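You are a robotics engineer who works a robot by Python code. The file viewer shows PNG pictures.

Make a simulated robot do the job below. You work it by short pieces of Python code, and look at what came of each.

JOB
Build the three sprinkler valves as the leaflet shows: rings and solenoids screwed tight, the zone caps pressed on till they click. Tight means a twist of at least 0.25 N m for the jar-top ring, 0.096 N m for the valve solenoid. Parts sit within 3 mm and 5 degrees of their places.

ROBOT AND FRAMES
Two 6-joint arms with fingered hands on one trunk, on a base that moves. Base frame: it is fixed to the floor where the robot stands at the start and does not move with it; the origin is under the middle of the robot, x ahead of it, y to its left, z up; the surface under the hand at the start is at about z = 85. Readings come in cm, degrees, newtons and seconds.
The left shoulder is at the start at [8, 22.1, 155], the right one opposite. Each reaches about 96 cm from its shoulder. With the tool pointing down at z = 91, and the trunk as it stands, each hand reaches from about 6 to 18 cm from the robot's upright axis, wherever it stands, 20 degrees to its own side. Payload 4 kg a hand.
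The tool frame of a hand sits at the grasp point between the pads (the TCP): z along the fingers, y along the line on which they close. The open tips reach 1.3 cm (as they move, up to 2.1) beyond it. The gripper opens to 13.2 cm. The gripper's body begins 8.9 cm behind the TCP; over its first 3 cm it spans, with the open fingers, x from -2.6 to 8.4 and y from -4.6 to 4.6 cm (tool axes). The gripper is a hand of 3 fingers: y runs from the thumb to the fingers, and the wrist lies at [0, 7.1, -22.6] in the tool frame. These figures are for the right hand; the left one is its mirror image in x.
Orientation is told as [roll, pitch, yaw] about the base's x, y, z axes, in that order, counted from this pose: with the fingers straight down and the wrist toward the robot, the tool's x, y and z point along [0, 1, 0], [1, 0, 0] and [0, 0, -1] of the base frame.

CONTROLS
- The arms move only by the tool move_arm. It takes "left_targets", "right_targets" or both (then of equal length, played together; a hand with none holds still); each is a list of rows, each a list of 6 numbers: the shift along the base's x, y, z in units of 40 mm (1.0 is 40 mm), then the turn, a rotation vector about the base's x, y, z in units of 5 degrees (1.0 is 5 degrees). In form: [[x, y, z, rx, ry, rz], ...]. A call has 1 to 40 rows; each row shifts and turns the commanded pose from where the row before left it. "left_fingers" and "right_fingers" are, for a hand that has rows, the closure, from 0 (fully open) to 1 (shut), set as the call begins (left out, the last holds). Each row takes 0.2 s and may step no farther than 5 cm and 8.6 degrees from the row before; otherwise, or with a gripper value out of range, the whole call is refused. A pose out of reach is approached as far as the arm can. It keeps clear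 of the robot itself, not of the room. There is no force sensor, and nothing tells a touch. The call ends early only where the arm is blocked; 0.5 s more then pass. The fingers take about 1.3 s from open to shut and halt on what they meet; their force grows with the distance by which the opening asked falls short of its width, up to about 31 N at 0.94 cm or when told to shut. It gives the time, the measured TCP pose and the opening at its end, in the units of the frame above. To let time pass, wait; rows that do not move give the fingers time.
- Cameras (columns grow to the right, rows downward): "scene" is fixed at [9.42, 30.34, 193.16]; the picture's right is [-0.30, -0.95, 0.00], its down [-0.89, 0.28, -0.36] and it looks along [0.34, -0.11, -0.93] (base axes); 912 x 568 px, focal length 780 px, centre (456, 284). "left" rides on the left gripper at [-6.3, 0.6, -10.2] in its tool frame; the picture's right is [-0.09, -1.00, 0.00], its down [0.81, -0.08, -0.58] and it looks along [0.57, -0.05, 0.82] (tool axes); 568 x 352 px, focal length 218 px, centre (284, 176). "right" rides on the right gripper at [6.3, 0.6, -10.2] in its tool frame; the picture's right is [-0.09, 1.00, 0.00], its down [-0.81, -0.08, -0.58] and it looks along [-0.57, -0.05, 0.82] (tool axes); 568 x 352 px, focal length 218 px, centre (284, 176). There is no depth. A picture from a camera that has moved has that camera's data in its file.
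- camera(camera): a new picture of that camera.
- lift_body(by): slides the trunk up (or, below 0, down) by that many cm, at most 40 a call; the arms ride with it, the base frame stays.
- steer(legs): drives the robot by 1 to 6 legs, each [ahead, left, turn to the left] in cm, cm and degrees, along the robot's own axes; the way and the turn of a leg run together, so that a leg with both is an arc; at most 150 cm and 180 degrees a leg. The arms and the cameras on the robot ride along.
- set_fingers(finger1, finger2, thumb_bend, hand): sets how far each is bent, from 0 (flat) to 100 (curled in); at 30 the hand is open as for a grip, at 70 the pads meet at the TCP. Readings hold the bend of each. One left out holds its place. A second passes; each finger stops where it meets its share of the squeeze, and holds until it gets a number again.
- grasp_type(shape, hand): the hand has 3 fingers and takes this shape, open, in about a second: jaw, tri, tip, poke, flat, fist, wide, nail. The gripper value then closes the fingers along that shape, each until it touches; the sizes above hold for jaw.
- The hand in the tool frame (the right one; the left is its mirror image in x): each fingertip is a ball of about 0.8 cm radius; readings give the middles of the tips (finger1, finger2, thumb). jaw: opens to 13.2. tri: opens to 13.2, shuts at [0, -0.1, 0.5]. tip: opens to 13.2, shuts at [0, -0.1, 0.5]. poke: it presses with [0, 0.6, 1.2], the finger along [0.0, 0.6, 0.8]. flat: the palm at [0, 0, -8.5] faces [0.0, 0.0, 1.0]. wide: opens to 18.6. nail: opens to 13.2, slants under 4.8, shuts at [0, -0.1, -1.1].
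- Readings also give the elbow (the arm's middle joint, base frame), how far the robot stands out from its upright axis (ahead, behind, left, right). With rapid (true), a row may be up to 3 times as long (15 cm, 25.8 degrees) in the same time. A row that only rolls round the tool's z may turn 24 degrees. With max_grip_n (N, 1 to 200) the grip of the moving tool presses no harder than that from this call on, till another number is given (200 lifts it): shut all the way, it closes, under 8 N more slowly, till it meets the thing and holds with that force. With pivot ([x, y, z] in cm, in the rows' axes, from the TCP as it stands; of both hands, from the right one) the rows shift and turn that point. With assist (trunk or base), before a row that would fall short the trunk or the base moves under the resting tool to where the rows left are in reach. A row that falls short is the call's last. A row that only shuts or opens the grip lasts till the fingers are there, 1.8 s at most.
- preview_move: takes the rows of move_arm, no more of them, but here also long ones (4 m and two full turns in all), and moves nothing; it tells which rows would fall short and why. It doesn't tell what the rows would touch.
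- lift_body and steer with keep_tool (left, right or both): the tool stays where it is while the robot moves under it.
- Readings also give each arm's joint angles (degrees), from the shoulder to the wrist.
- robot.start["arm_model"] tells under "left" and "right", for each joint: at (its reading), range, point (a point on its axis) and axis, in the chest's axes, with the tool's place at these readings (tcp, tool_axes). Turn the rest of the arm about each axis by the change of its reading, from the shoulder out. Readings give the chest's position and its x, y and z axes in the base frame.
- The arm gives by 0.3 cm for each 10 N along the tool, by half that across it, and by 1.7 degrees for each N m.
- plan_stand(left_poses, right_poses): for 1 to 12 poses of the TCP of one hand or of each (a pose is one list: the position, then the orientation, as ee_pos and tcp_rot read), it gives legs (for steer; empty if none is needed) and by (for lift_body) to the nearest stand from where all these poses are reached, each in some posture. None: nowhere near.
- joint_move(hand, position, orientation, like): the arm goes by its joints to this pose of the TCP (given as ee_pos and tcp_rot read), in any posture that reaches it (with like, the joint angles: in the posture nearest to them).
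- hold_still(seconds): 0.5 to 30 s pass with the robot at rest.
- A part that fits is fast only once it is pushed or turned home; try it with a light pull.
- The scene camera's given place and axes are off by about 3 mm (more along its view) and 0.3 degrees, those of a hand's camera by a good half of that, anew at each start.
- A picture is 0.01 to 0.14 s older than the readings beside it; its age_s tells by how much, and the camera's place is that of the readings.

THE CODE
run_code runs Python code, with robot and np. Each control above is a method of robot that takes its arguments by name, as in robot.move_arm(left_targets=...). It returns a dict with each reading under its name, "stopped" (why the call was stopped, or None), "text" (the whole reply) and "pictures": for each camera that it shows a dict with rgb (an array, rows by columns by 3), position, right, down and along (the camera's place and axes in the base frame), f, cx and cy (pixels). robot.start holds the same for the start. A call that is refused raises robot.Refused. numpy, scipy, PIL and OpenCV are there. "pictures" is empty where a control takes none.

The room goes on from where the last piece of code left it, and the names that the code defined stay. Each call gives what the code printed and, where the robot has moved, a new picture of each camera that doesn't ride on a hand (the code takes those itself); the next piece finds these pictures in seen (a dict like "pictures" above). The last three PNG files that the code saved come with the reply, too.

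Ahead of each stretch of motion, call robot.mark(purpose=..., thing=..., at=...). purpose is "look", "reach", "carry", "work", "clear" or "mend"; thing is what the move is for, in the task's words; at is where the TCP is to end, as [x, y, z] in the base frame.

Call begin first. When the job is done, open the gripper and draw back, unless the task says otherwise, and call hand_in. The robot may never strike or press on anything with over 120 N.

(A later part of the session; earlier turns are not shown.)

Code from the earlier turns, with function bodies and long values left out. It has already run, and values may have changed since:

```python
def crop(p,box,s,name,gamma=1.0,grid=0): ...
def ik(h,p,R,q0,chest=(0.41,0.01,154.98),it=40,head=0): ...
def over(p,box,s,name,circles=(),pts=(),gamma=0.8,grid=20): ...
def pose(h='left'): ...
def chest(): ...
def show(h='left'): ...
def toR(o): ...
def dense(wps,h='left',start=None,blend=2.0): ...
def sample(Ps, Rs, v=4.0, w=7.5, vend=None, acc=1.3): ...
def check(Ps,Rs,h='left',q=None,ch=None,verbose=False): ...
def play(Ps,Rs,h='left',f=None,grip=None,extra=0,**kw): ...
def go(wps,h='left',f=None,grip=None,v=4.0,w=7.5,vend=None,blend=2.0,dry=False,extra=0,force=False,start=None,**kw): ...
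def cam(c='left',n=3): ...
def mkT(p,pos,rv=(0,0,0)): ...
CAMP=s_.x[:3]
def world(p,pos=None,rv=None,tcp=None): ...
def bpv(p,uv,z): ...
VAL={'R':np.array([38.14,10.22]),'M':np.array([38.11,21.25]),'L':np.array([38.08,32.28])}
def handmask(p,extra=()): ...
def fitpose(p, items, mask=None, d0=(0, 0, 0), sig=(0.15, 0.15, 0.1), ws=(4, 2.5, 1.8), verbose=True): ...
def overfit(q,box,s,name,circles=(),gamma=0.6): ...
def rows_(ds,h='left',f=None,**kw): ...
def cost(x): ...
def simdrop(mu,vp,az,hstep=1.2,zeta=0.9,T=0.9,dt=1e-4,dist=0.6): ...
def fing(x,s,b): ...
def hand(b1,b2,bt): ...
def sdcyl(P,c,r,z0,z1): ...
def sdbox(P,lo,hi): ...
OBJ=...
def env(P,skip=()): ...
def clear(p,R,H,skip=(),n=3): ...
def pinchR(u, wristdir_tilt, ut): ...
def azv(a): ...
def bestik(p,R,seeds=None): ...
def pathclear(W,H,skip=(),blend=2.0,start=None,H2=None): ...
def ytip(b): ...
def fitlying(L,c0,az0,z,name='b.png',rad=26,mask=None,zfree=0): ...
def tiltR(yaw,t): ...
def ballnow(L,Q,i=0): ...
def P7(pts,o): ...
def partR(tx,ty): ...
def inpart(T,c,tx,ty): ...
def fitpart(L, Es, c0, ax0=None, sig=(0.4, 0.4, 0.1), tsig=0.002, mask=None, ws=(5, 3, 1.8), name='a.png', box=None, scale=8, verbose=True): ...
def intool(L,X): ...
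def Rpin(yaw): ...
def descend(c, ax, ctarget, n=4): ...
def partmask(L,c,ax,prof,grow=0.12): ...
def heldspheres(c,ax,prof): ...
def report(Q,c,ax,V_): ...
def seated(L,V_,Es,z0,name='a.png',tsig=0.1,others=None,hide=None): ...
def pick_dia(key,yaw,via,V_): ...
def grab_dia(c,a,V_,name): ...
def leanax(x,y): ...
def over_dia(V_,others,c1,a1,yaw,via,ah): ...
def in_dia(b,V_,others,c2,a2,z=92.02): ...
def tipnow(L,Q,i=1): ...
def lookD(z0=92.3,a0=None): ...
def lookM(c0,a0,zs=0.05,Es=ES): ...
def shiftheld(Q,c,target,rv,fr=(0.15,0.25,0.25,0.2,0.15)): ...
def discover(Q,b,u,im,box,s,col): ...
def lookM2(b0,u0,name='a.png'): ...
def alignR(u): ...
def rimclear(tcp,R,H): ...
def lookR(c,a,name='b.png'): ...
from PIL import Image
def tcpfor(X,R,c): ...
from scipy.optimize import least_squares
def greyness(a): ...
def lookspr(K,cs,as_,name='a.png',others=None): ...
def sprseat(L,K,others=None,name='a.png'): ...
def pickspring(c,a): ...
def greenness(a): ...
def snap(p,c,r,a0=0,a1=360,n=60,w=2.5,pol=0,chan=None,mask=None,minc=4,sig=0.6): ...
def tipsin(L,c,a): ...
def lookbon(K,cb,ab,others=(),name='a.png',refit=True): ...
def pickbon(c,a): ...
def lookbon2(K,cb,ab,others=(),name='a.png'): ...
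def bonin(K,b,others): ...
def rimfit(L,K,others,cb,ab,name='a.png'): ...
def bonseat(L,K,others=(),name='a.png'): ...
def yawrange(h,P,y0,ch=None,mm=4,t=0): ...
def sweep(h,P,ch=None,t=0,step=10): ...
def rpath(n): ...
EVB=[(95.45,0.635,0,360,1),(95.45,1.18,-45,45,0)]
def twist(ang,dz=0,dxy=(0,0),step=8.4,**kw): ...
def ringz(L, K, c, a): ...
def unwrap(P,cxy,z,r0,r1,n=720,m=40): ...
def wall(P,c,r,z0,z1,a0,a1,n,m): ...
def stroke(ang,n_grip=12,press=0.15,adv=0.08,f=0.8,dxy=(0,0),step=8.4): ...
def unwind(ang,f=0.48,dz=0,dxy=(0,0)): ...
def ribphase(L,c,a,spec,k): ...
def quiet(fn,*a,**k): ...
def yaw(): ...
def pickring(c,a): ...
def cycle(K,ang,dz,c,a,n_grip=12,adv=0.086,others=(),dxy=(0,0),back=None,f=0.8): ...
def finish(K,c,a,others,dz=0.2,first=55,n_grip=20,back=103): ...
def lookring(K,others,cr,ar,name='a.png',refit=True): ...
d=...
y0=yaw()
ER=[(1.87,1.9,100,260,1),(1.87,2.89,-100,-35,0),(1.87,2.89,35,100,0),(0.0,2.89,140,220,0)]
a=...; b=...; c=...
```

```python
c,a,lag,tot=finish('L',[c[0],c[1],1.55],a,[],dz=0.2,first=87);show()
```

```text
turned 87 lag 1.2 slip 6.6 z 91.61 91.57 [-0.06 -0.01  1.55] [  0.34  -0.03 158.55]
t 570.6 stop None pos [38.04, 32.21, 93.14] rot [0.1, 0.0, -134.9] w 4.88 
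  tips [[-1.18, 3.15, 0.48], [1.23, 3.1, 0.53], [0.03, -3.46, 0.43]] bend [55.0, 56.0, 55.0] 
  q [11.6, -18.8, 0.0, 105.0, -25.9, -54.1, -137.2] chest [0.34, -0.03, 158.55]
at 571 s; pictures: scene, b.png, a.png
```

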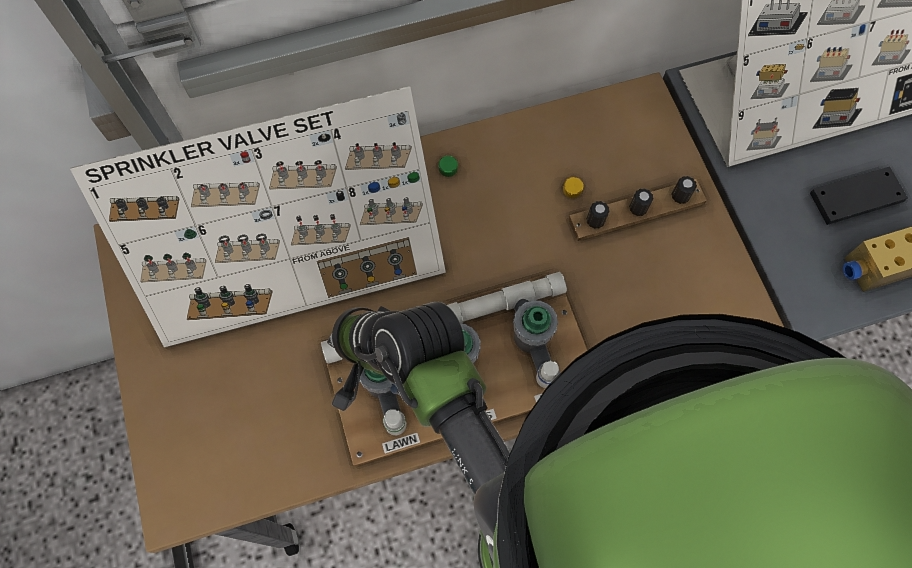

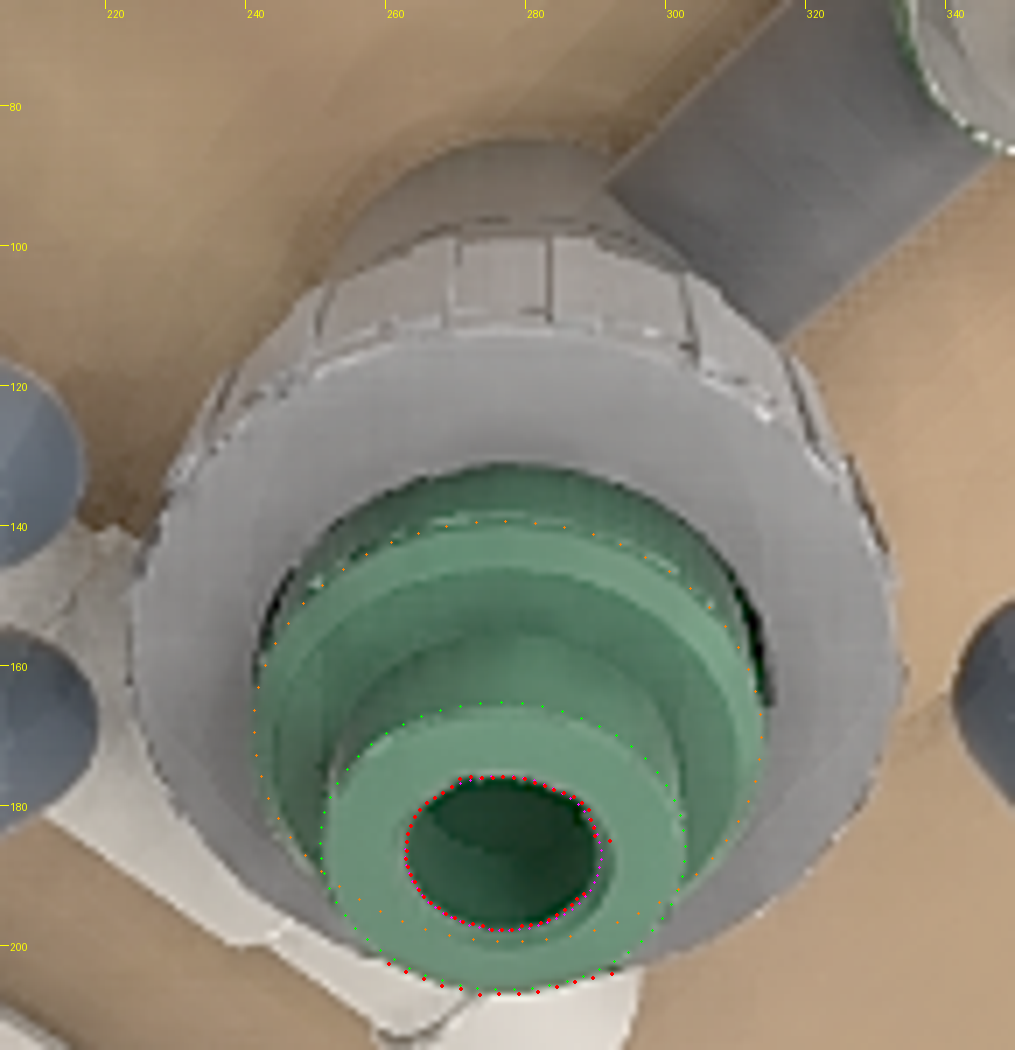

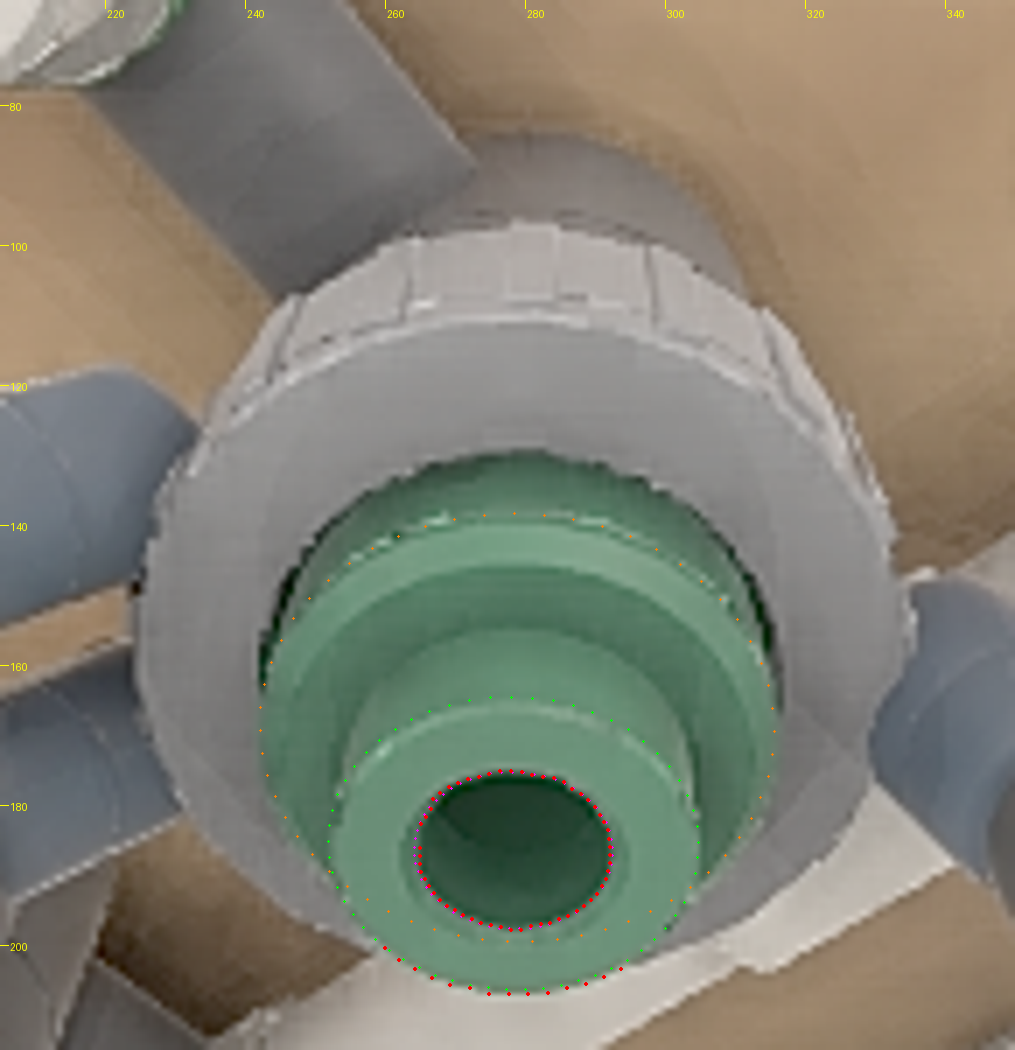

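```python
OBJ['vL']=(OBJ['vL'][0],[(3.0,93.5),(1.8,94.3),(1.2,95.5)])
for t in (0,5,10,15,20,25,30):
    print(t,[yawrange('left',[*VAL['M'],z],-120,t=t,mm=3) for z in (98.2,)])
SOL=[np.array([52.7,-5.1]),np.array([52.75,-12.1]),np.array([52.75,-19.2])]
for i,s in enumerate(SOL):
  for dz in (0,-3.5):
    for y in (-150,-165,-180,-195):
        az=np.degrees(np.arctan2(s[1]-22,s[0]-8))
        q,e=ik('left',np.r_[s,88.4],toR(y),np.array([az,30,30,-30,-40,-120.]),chest()+[0,0,dz],it=100)
        print(i,dz,y,q.round(),round(e,2),clear(np.r_[s,88.4],toR(y),hand(57,57,57),skip=('sol%d'%(i+1),'table'),n=2) if dz==0 else '')
```

```text
0 [[(-172, [-4.0, -23.0, 116.0, -10.0, -54.0, -165.0]), (-80, [-14.0, -9.0, 105.0, -39.0, -110.0, -75.0])]]
5 [[(-172, [-3.0, -20.0, 115.0, -7.0, -61.0, -167.0]), (-72, [-10.0, -9.0, 106.0, -33.0, -112.0, -70.0])]]
10 [[(-172, [-3.0, -17.0, 113.0, -6.0, -67.0, -169.0]), (-68, [-7.0, -10.0, 108.0, -28.0, -110.0, -68.0])]]
15 [[(-168, [-2.0, -14.0, 111.0, -6.0, -73.0, -166.0]), (-56, [-3.0, -11.0, 109.0, -21.0, -112.0, -59.0])]]
20 [[(-168, [-1.0, -11.0, 108.0, -5.0, -78.0, -167.0]), (-44, [-0.0, -13.0, 111.0, -15.0, -111.0, -48.0])]]
25 [[(-168, [-0.0, -8.0, 105.0, -3.0, -83.0, -168.0]), (164, [-3.0, -8.0, 105.0, 3.0, -83.0, 167.0])]]
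30 [[(-168, [0.0, -4.0, 101.0, -2.0, -87.0, -169.0]), (164, [-4.0, -5.0, 102.0, 2.0, -87.0, 168.0])]]
0 0 -150 [-38.  23.  48. -43. -62. -94.] 0.0 [(0.7, 'rack', 30), (1.73, 'capY', 30)]
0 0 -165 [ -37.   20.   54.  -39.  -53. -109.] 0.0 [(0.99, 'rack', 30), (1.43, 'capY', 30)]
0 0 -180 [ -36.   17.   58.  -32.  -45. -127.] 0.0 [(0.84, 'rack', 0), (1.45, 'capY', 30)]
0 0 -195 [ -34.   15.   60.  -19.  -38. -150.] 0.01 [(0.58, 'rack', 0), (1.77, 'capY', 30)]
0 -3.5 -150 [ -38.   20.   59.  -40.  -68. -100.] 0.0 
0 -3.5 -165 [ -37.   17.   63.  -36.  -59. -114.] 0.0 
0 -3.5 -180 [ -36.   15.   67.  -29.  -51. -132.] 0.0 
0 -3.5 -195 [ -34.   13.   69.  -17.  -45. -153.] 0.0 
1 0 -150 [-44.  40.  18. -48. -56. -79.] 0.0 [(2.62, 'sol3', 20), (3.77, 'sol1', 35)]
1 0 -165 [-43.  31.  34. -44. -52. -97.] 0.01 [(3.59, 'sol3', 15), (4.64, 'sol1', 30)]
1 0 -180 [ -42.   27.   42.  -39.  -44. -115.] 0.0 [(4.14, 'sol1', 0), (4.42, 'sol3', 15)]
1 0 -195 [ -40.   24.   46.  -28.  -37. -137.] 0.0 [(3.31, 'sol1', 0), (4.82, 'rack', 0)]
1 -3.5 -150 [-44.  31.  42. -42. -67. -90.] 0.0 
1 -3.5 -165 [ -43.   27.   49.  -40.  -59. -105.] 0.0 
1 -3.5 -180 [ -42.   23.   54.  -34.  -51. -122.] 0.0 
1 -3.5 -195 [ -40.   21.   57.  -23.  -44. -143.] 0.0 
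2 0 -150 [-49.  50.   2. -47. -54. -73.] 4.59 [(3.82, 'sol2', 35), (8.99, 'sol1', 61)]
2 0 -165 [-49.  49.   2. -51. -44. -82.] 3.36 [(4.72, 'sol2', 30), (8.5, 'sol1', 61)]
2 0 -180 [ -48.   44.   12.  -46.  -37. -101.] 13.05 [(4.24, 'sol2', 0), (8.6, 'sol1', 61)]
2 0 -195 [ -46.   44.   10.  -47.  -26. -112.] 0.73 [(3.41, 'sol2', 0), (8.35, 'sol1', 63)]
2 -3.5 -150 [-49.  51.   6. -47. -58. -75.] 2.65 
2 -3.5 -165 [-49.  43.  20. -46. -52. -91.] 0.33 
2 -3.5 -180 [ -48.   37.   30.  -41.  -46. -109.] 0.0 
2 -3.5 -195 [ -46.   33.   38.  -31.  -40. -130.] 0.01
at 571 s; pictures: none, as the robot has not moved
```

```python
y1=yaw()
robot.mark(purpose="clear",thing="third jar-top ring",at=[38.0,32.2,98.0])
rows_([(0,0,0)],f=0.48);show();print('spring back',y1-yaw())
p,R0=pose();R=toR(-150);tg=np.r_[SOL[0],88.4]
OBJ['rack']=((52.6,-3.2),[(1.9,86.5)])
W=[(p+[0,0,5.0],R0),([42,22,98.3],toR(-140)),(tg+[-1.5,4,7.5],R),(tg+[0,0,5.2],R),(tg+[0,0,3.9],R)]
pathclear(W,hand(49,49,49),blend=1.5)
robot.mark(purpose="reach",thing="first solenoid",at=[float(x) for x in tg])
Ps,Rs=sample(*dense(W,'left',None,1.5),v=3.5,vend=0.8);print(check(Ps,Rs),Ps[:5])
play(Ps[:4],Rs[:4]) if False else None
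go(W,v=3.5,vend=0.8,blend=1.5);show()
L=cam(n=8);Ls0=L
Image.fromarray(np.clip(L['rgb'],0,255).astype(np.uint8)).resize((1136,704)).save('b.png')
Wd=world(L)
over(Wd,(235,90,325,180),11,'a.png',circles=[(np.r_[SOL[0],z],r) for z,r in [(86.4,1.4),(90.1,1.4),(90.1,0.75)]],grid=10,gamma=0.5)
```

```text
t 571.9 stop None pos [38.03, 32.18, 93.42] rot [0.0, 0.0, -136.0] w 6.85 
  tips [[-1.17, 4.26, 0.47], [1.24, 4.23, 0.46], [0.03, -4.39, 0.42]] bend [50.0, 49.0, 49.0] 
  q [11.8, -18.9, 0.0, 105.3, -25.2, -53.7, -138.6] chest [0.23, -0.02, 158.53]
spring back 1.0999999999999943
closest ((0.36, 'vL', 30), array([38. , 32.2, 93.4]))
(np.float64(30.2), np.float64(0.0), array([ -38.,   20.,   60.,  -40.,  -68., -100.])) [[38.03 32.18 93.42]
 [38.03 32.18 94.7 ]
 [38.04 32.16 97.18]
 [39.01 29.68 98.39]
 [40.23 26.54 98.35]]
t 576.1 stop None pos [52.48, -5.16, 92.11] rot [0.1, 0.0, -150.2] w 6.84 
  tips [[-1.17, 4.26, 0.47], [1.24, 4.23, 0.46], [0.02, -4.35, 0.42]] bend [49.0, 49.0, 49.0] 
  q [-38.7, 19.2, 0.0, 60.9, -40.0, -68.6, -100.1] chest [0.31, -0.16, 158.42]
at 576 s; pictures: scene, b.png, a.png
```

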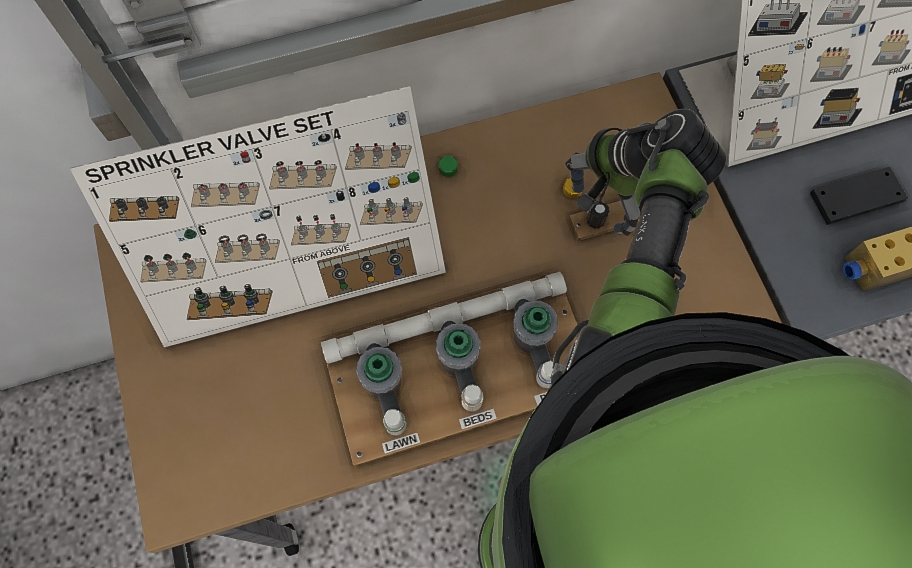

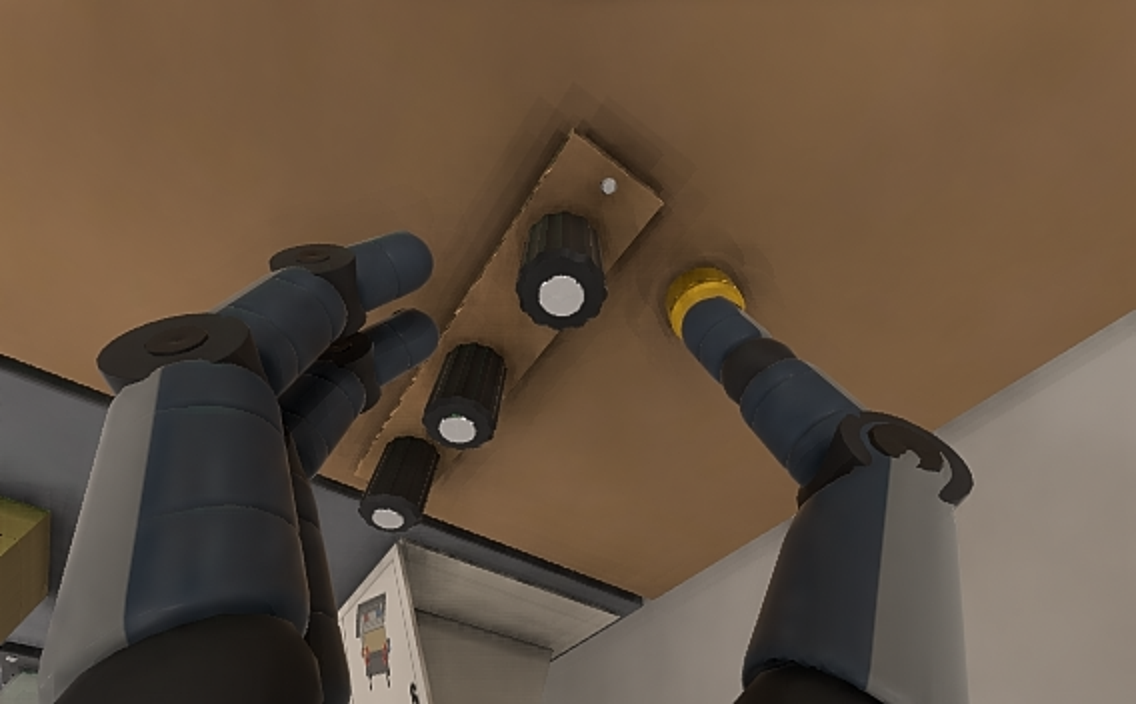

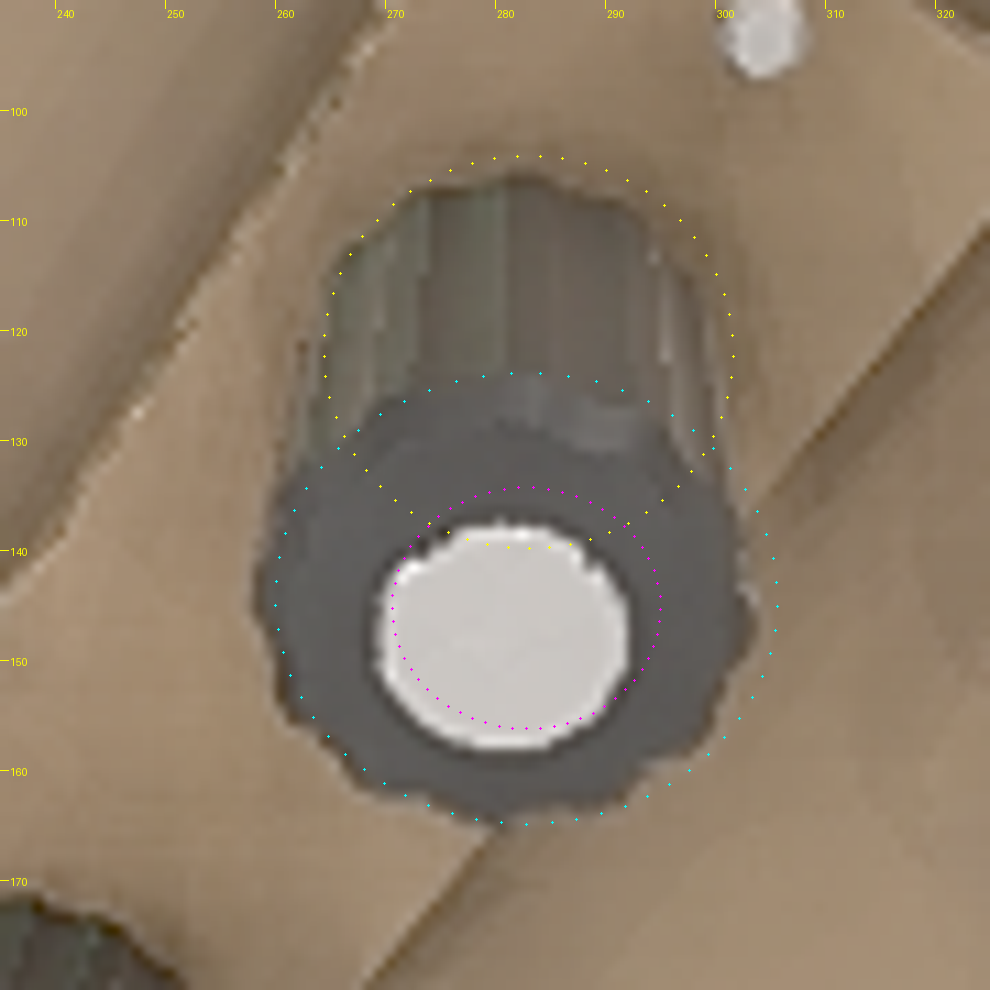

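```python
import inspect
print({k:(v if len(str(v))<300 else '...') for k,v in OBJ.items()})
print(EVB)
Image.fromarray(Ls0['rgb']).resize((1136,704),Image.BICUBIC).save('a.png')
S=cam('scene',3);Image.fromarray(S['rgb']).save('b.png')
```

```text
(L, Es, c0, ax0=None, sig=(0.4, 0.4, 0.1), tsig=0.002, mask=None, ws=(5, 3, 1.8), name='a.png', box=None, scale=8, verbose=True)
{'sol1': ((52.57, -5.2), [(1.4, 90.2)]), 'sol2': ((52.6, -12.2), [(1.4, 90.2)]), 'sol3': ((52.6, -19.3), [(1.4, 90.2)]), 'capG': ((68.4, 13.3), [(1.5, 86.7)]), 'capY': ((59, -4.2), [(1.5, 86.7)]), 'capB': ((30, -5), [(1.5, 86.7)]), 'vR': ((np.float64(38.14), np.float64(10.22)), [(3.0, 93.5), (1.8, 94.3), (1.2, 95.5)]), 'spR': ((31.65, np.float64(10.22)), [(1.35, 90), (1.1, 91.5)]), 'vM': ((np.float64(38.11), np.float64(21.25)), [(3.0, 93.5), (1.8, 94.3), (1.2, 95.5)]), 'spM': ((31.65, np.float64(21.25)), [(1.35, 90), (1.1, 91.5)]), 'vL': ((np.float64(38.08), np.float64(32.28)), [(3.0, 93.5), (1.8, 94.3), (1.2, 95.5)]), 'spL': ((31.65, np.float64(32.28)), [(1.35, 90), (1.1, 91.5)]), 'rack': ((52.6, -3.2), [(1.9, 86.5)])}
[(95.45, 0.635, 0, 360, 1), (95.45, 1.18, -45, 45, 0)]
at 576 s; pictures: a.png, b.png
```

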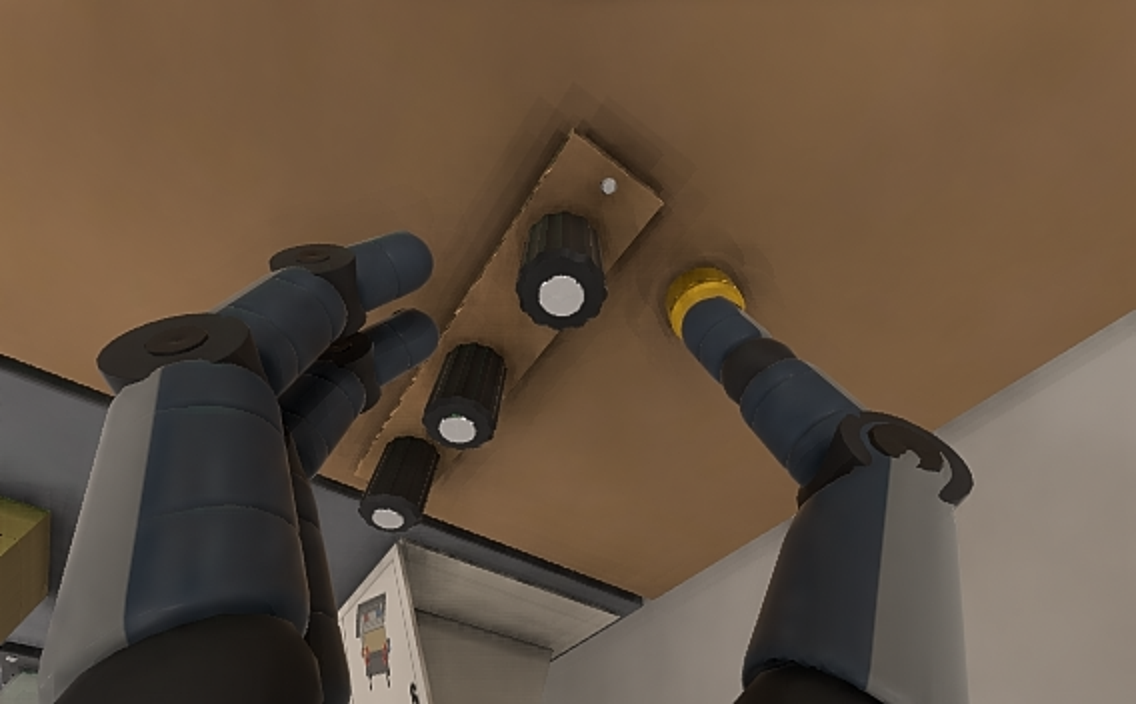

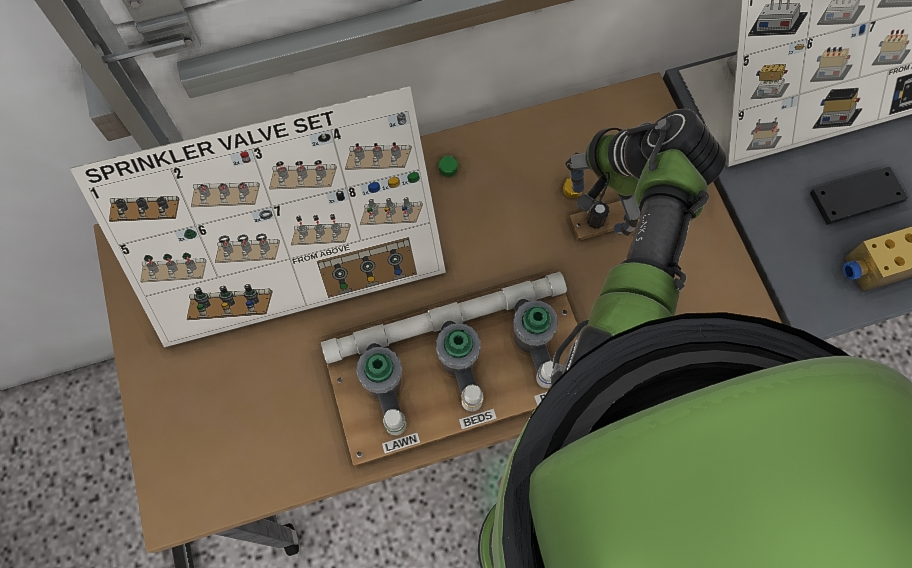

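```python
S=cam('scene',8)
crop(S,(280,165,450,305),6,'b.png',1.0)
crop(S,(170,270,300,330),7,'c.png',1.0)
L=Ls0
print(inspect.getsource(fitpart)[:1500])
c0=L['R'].T@(np.array([52.7,-5.1,86.4])-L['tcp']);print(c0)
ESOL=[(3.8,0.68,0,360,-1),(3.6,1.35,-80,80,0),(0,1.35,130,230,0)]
cS,aS=fitpart(L,ESOL,c0,sig=(0.4,0.4,0.2),name='a.png')
```

```text
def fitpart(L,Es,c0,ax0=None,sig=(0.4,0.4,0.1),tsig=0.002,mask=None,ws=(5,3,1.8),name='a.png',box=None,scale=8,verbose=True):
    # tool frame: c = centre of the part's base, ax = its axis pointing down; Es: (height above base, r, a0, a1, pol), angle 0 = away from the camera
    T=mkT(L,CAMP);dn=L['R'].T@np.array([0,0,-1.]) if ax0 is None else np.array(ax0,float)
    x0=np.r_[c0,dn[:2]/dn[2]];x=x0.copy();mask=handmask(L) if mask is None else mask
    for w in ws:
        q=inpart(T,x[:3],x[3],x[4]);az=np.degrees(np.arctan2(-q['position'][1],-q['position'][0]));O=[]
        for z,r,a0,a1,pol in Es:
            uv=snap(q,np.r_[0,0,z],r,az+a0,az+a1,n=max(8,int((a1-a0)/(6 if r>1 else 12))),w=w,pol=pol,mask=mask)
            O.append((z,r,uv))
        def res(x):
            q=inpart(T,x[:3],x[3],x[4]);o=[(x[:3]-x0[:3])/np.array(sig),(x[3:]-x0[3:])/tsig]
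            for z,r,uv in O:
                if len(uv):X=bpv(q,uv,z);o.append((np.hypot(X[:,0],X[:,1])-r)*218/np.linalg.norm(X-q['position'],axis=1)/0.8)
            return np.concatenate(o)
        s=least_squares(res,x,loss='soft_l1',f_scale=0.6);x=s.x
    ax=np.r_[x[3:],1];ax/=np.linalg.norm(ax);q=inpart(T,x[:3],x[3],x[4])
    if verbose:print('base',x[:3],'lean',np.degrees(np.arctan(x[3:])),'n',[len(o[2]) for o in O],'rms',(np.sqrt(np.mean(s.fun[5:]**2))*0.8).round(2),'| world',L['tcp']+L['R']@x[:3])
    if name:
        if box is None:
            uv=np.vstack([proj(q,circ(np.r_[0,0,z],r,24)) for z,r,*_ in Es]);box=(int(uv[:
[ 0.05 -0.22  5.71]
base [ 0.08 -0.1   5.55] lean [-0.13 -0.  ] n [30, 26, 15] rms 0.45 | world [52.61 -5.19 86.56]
at 576 s; pictures: b.png, c.png, a.png
```

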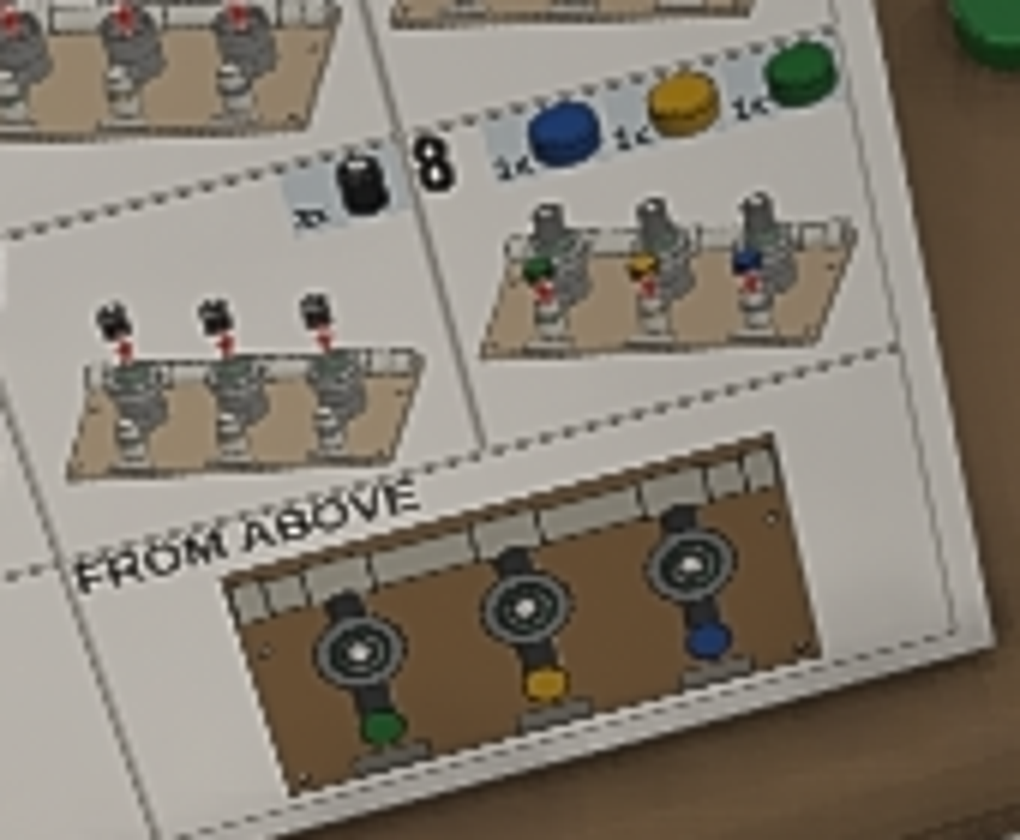

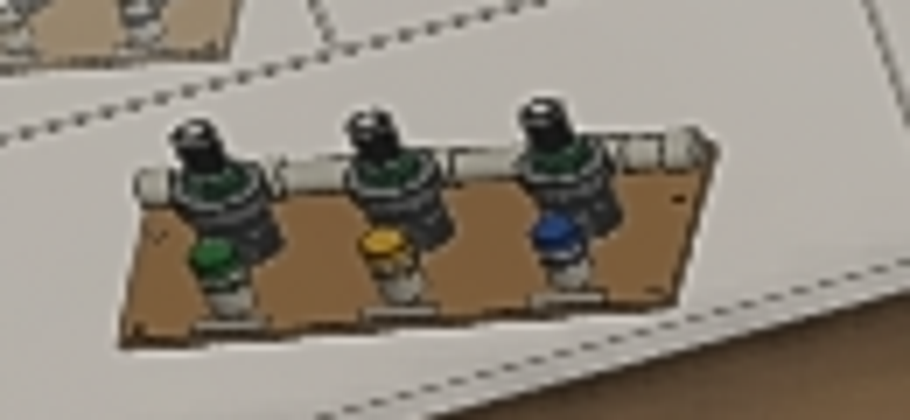

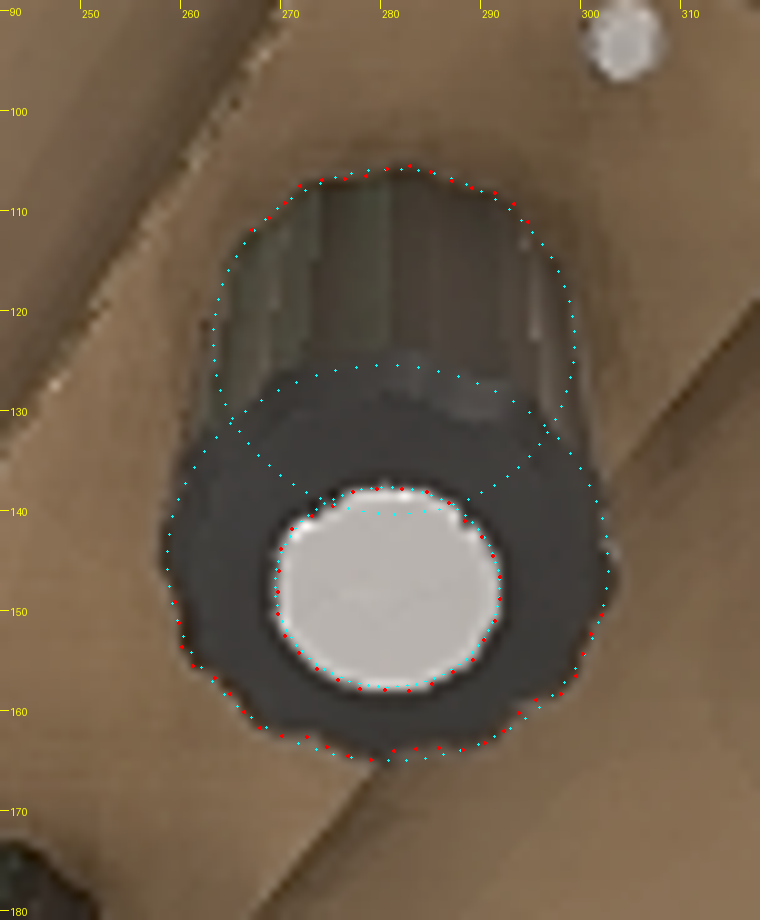

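```python
robot.mark(purpose='reach',thing='first solenoid',at=[52.75,-5.15,88.4])
rs=descend([0.12,-0.10,5.7],None,[0,0.13,2.0],4);print(np.round(rs,2))
rows_(rs,f=0.66,max_grip_n=8);show()
L=cam('left',4);Ls1=L
cS,aS=fitpart(L,ESOL,[0,0.13,1.95],sig=(0.4,0.4,0.2),name='a.png')
Image.fromarray(L['rgb']).resize((1136,704),Image.BICUBIC).save('b.png')
```

```text
[[ 0.13  0.   -1.04]
 [ 0.13  0.   -1.37]
 [ 0.    0.   -0.89]
 [ 0.    0.   -0.41]]
t 577.5 stop None pos [52.86, -4.94, 88.44] rot [0.1, 0.0, -150.2] w 4.41 
  tips [[-1.25, 3.12, 0.42], [1.1, 3.17, 0.46], [-0.02, -3.06, 0.44]] bend [56.0, 56.0, 57.0] 
  q [-38.3, 22.4, 0.0, 49.5, -42.4, -62.2, -94.5] chest [0.32, -0.15, 158.42]
base [-0.01  0.34  2.02] lean [-0.19 -0.01] n [30, 24, 15] rms 0.69 | world [52.56 -5.1  86.42]
at 577 s; pictures: scene, a.png, b.png
```

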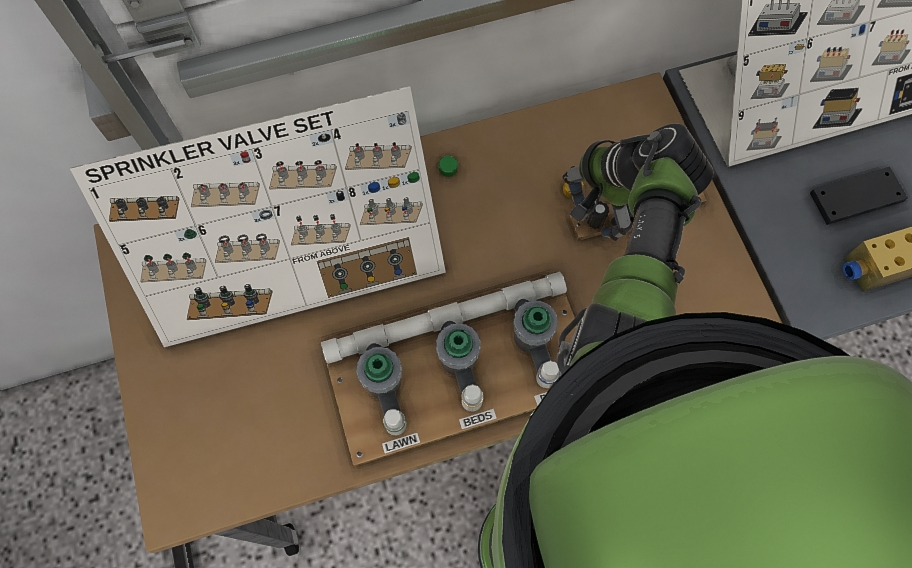

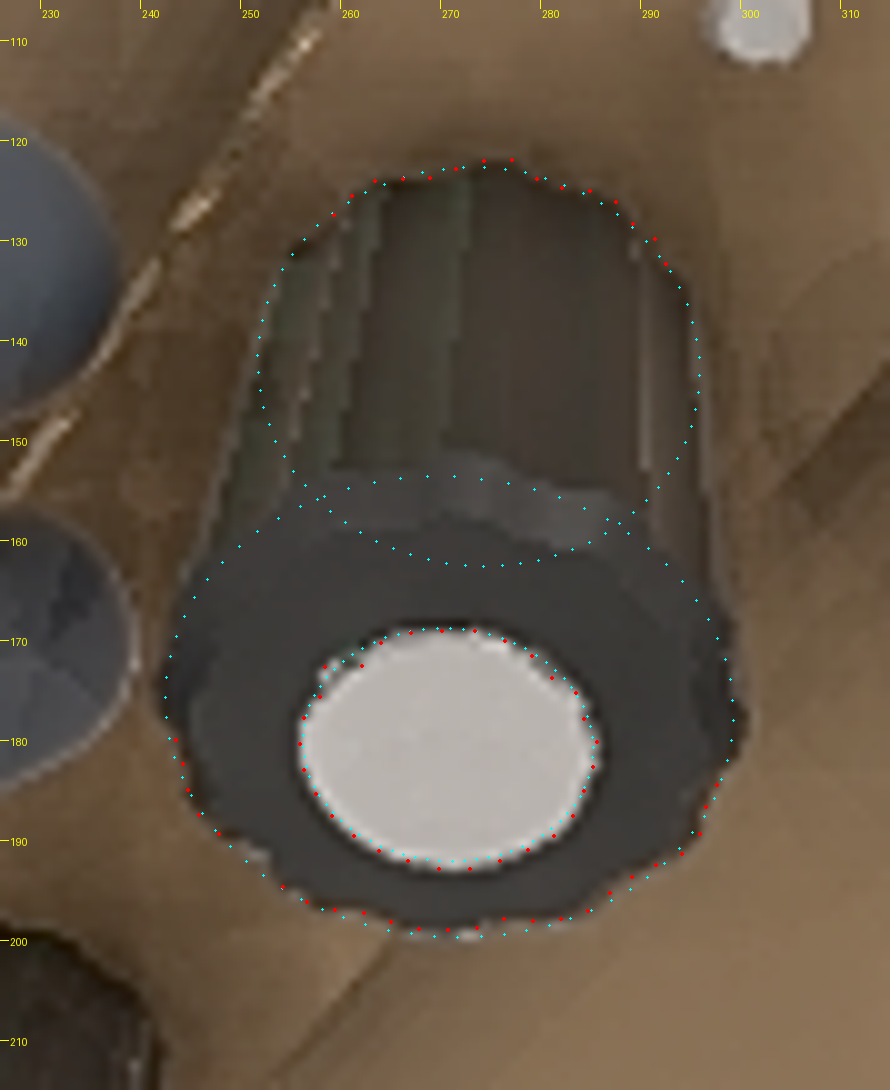

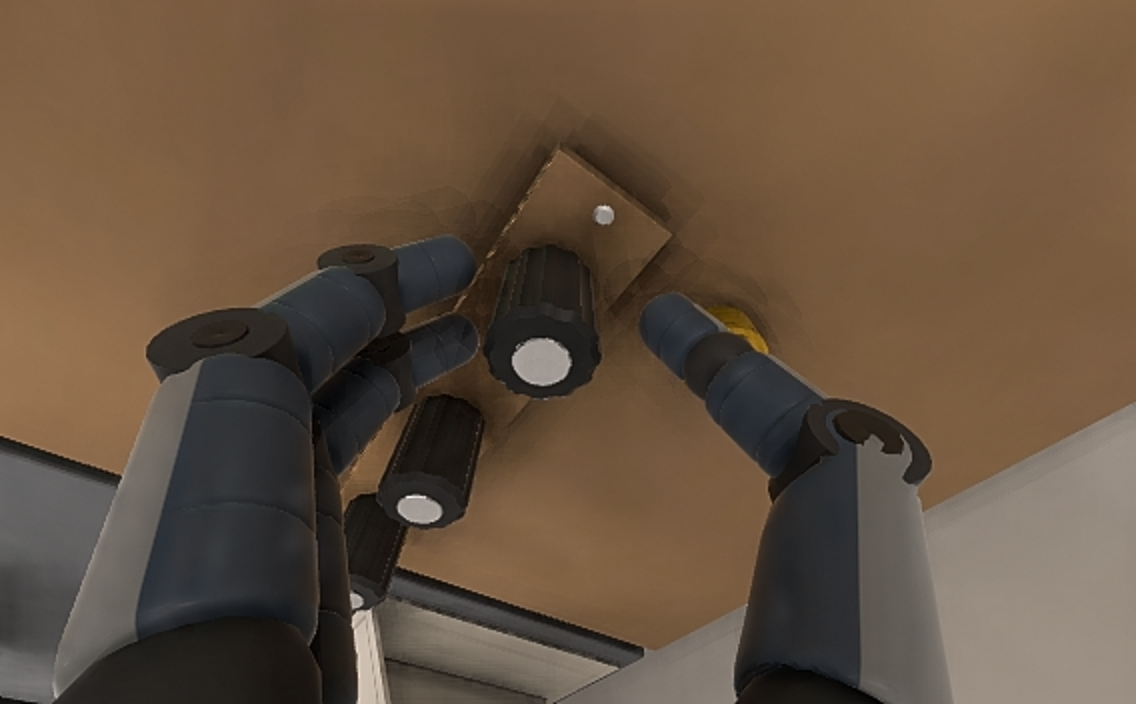

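```python
def edges(L,c,Es,w=2.5):
    T=mkT(L,CAMP);dn=L['R'].T@np.array([0,0,-1.]);q=inpart(T,np.array(c),dn[0]/dn[2],dn[1]/dn[2]);az=np.degrees(np.arctan2(-q['position'][1],-q['position'][0]));m=handmask(L)
    return [snap(q,np.r_[0,0,z],r,az+a0,az+a1,n=int((a1-a0)/4),w=w,pol=pol,mask=m) for z,r,a0,a1,pol in Es],dn
cs=[np.array([0.08,-0.1,5.55]),np.array([-0.01,0.34,2.02])];Ls=[Ls0,Ls1]
E=[edges(l,c,ESOL) for l,c in zip(Ls,cs)]
def res(x):
    hd,rd,ht,rt=x[6:];o=[]
    for i,l in enumerate(Ls):
        uv,dn=E[i];q=inpart(mkT(l,CAMP),x[3*i:3*i+3],dn[0]/dn[2],dn[1]/dn[2])
        for u,(z,r) in zip(uv,[(hd,rd),(ht,rt),(0,rt)]):
            X=bpv(q,u,z);o.append((np.hypot(X[:,0],X[:,1])-r)*218/np.linalg.norm(X-q['position'],axis=1)/(0.4 if r<1 else 1.0))
    o.append([(x[2]-x[5]-3.7)/0.05,(x[5]-2.02)/0.1])
    return np.concatenate(o)
s=least_squares(res,np.r_[cs[0],cs[1],3.8,0.68,3.6,1.35],loss='soft_l1');print(s.x.round(3),np.sqrt(np.mean(s.fun**2)))
print(np.sqrt(np.diag(np.linalg.inv(s.jac.T@s.jac))).round(3))
```

```text
[ 0.18 -0.1   5.71  0.06  0.33  2.08  3.81  0.69  3.47  1.4 ] 0.6983834487221493
[0.07 0.01 0.16 0.07 0.   0.12 0.07 0.01 0.1  0.03]
at 577 s; pictures: none, as the robot has not moved
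```

```python
ESOL=[(3.8,0.69,0,360,-1),(3.5,1.39,-80,80,0),(0,1.39,130,230,0)]
p,R=pose();d=R@np.array([0.02,0.22,0])
rows_([d,(0,0,0)],f=0.86,max_grip_n=8);show()
L=cam('left',4);Ls2=L
cS,aS=fitpart(L,ESOL,[0,0.13,2.05],sig=(0.4,0.4,0.1),tsig=0.03,name='a.png');tipsin(L,cS,aS)
```

```text
t 578.4 stop None pos [52.87, -5.21, 88.32] rot [0.0, 0.0, -150.2] w 2.29 
  tips [[-1.24, 1.84, 0.44], [1.2, 1.99, 0.51], [-0.06, -1.84, 0.3]] bend [63.0, 63.0, 64.0] 
  q [-38.6, 22.4, 0.0, 49.4, -42.5, -62.3, -94.2] chest [0.33, -0.15, 158.42]
base [0.   0.16 2.01] lean [-0.69 -1.29] n [28, 21, 11] rms 0.44 | world [52.73 -5.3  86.31]
tips r,h [(2.07, 1.6), (2.14, 1.56), (2.04, 1.67)]
at 578 s; pictures: scene, a.png
```

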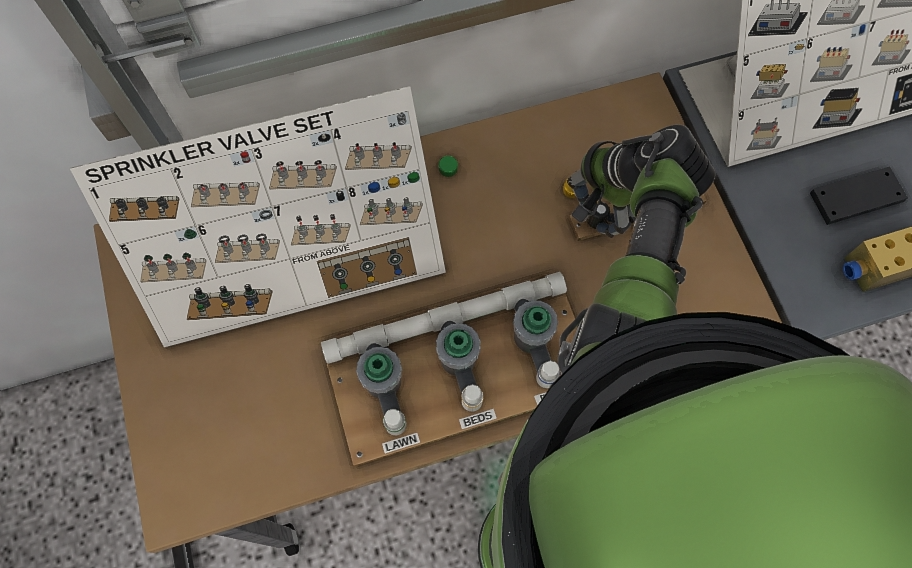

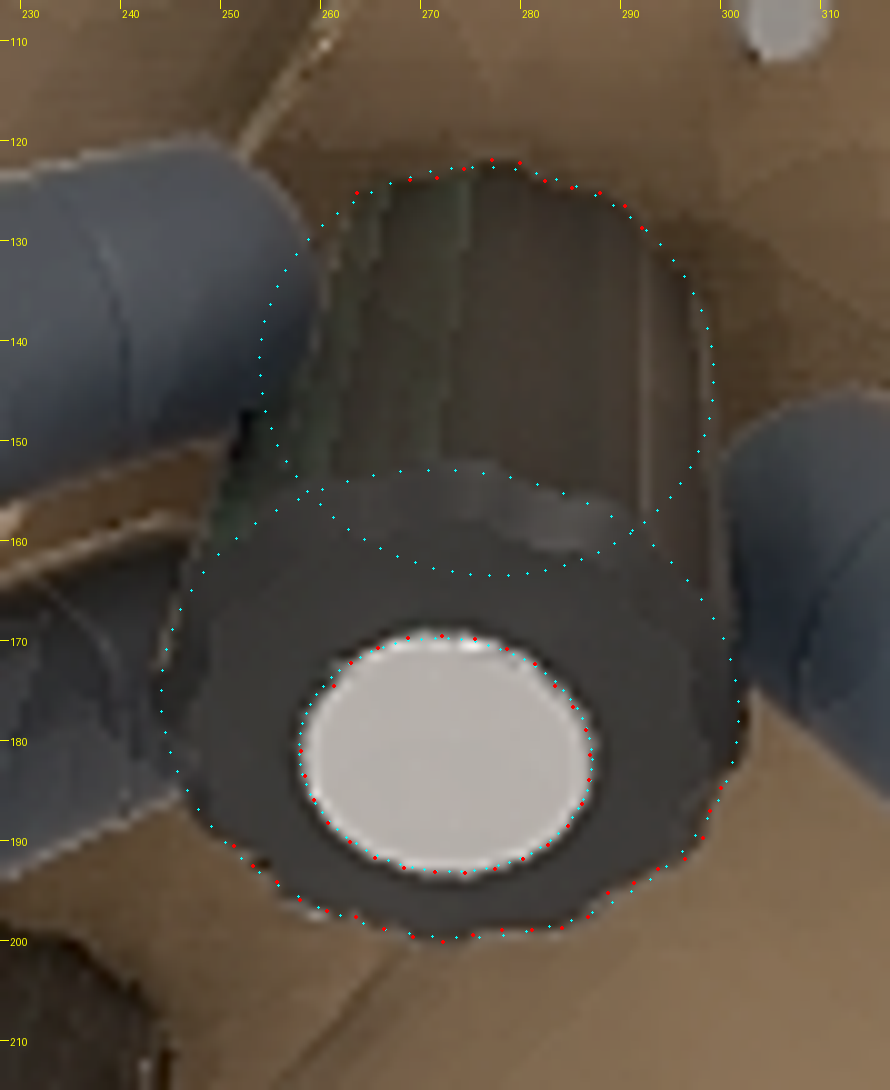

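```python
OBJ.pop('sol1',None)
for k in 'LMR':
    for z in (101,98.5,97.4):
        r=sweep('left',[*VAL[k],z],step=2);print(k,z,round(r[0],1),round(r[0]+r[1][0]),round(r[0]+r[1][-1]))
for t in (8,12,16,20):
    r=sweep('left',[*VAL['L'],97.6],t=t,step=3);print('tilt',t,round(r[0]+r[1][0]),round(r[0]+r[1][-1]))
PSOL=[(-1.25,0,0.62),(0,3.8,1.4)]
H=np.vstack([hand(63,63,64),heldspheres(np.array([0,0.16,2.0]),np.array([0,0,1.]),PSOL)])
p,R=pose()
Rf=toR(-68);Xf=tcpfor([*VAL['L'],99.0],Rf,[0,0.13,2.0])-[0.1,0.05,0]
W=[(p+[0,0,3.2],R),(np.array([50.5,1,98.5]),toR(-135)),(np.array([42.5,22,101.2]),toR(-92)),(Xf,Rf)]
pathclear(W[1:],H,start=(p+[0,0,3.2],R));go(W,dry=True,blend=1.5)
```

```text
L 101 18.9 -153 -61
L 98.5 18.9 -153 -57
L 97.4 18.9 -153 -53
M 101 -1.3 -173 -83
M 98.5 -1.3 -173 -77
M 97.4 -1.3 -173 -75
R 101 -21.1 -193 -101
R 98.5 -21.1 -193 -97
R 97.4 -21.1 -193 -93
tilt 8 -152 -47
tilt 12 -149 -38
tilt 16 -149 -32
tilt 20 -149 -20
closest ((1.64, 'rack', 72), array([52.9, -5.2, 91.5]))
[52.87 -5.21 89.56] [   0.     0.  -150.2] [-38.  22.  52. -42. -64. -96.] 0.0
[52.7  -4.76 91.87] [   0.      0.   -149.34] [ -38.   20.   60.  -40.  -68. -100.] 0.0
[51.87 -2.58 94.48] [   0.      0.   -143.76] [ -37.   16.   70.  -39.  -76. -100.] 0.0
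[50.94 -0.15 97.21] [   0.      0.   -137.81] [ -35.   13.   79.  -39.  -83. -101.] 0.0
[49.78  2.89 98.74] [   0.      0.   -131.13] [-33.  10.  85. -40. -89. -99.] 0.0
[48.46  6.35 99.19] [   0.      0.   -124.05] [-30.   6.  90. -40. -93. -97.] 0.0
[47.15  9.8  99.63] [   0.      0.   -116.98] [-27.   4.  94. -40. -96. -95.] 0.0
[ 45.83  13.26 100.08] [   0.     0.  -109.9] [-23.   1.  98. -41. -99. -93.] 0.0
[ 44.51  16.71 100.52] [   0.      0.   -102.82] [ -19.   -2.  102.  -41. -102.  -92.] 0.0
[ 43.2   20.17 100.96] [  0.     0.   -95.75] [ -14.   -4.  105.  -41. -104.  -91.] 0.0
[ 41.87  23.43 101.17] [  0.     0.   -88.67] [  -9.   -5.  107.  -41. -105.  -89.] 0.0
[ 40.59  26.33 101.12] [  0.     0.   -81.97] [  -4.   -7.  108.  -41. -107.  -88.] 0.0
[ 39.55  28.67 101.07] [  0.     0.   -76.52] [  -0.   -7.  108.  -41. -107.  -87.] 0.0
[ 38.77  30.46 101.04] [  0.     0.   -72.38] [   3.   -8.  109.  -41. -108.  -86.] 0.0
[ 38.22  31.69 101.01] [  0.     0.   -69.54] [   5.   -8.  109.  -41. -108.  -86.] 0.0
[ 37.93  32.35 101.  ] [  0.   0. -68.] [   7.   -8.  109.  -41. -108.  -85.] 0.01
check (np.float64(6.8), np.float64(0.01), array([   7.,   -8.,  109.,  -41., -108.,  -85.])) 16 rows
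every row is in reach
left fingertips at the last pose, as now bent (base frame): [[37.3, 30.1, 100.6], [39.6, 30.9, 100.6], [37.1, 34.0, 100.8]]
at 578 s; pictures: scene
```

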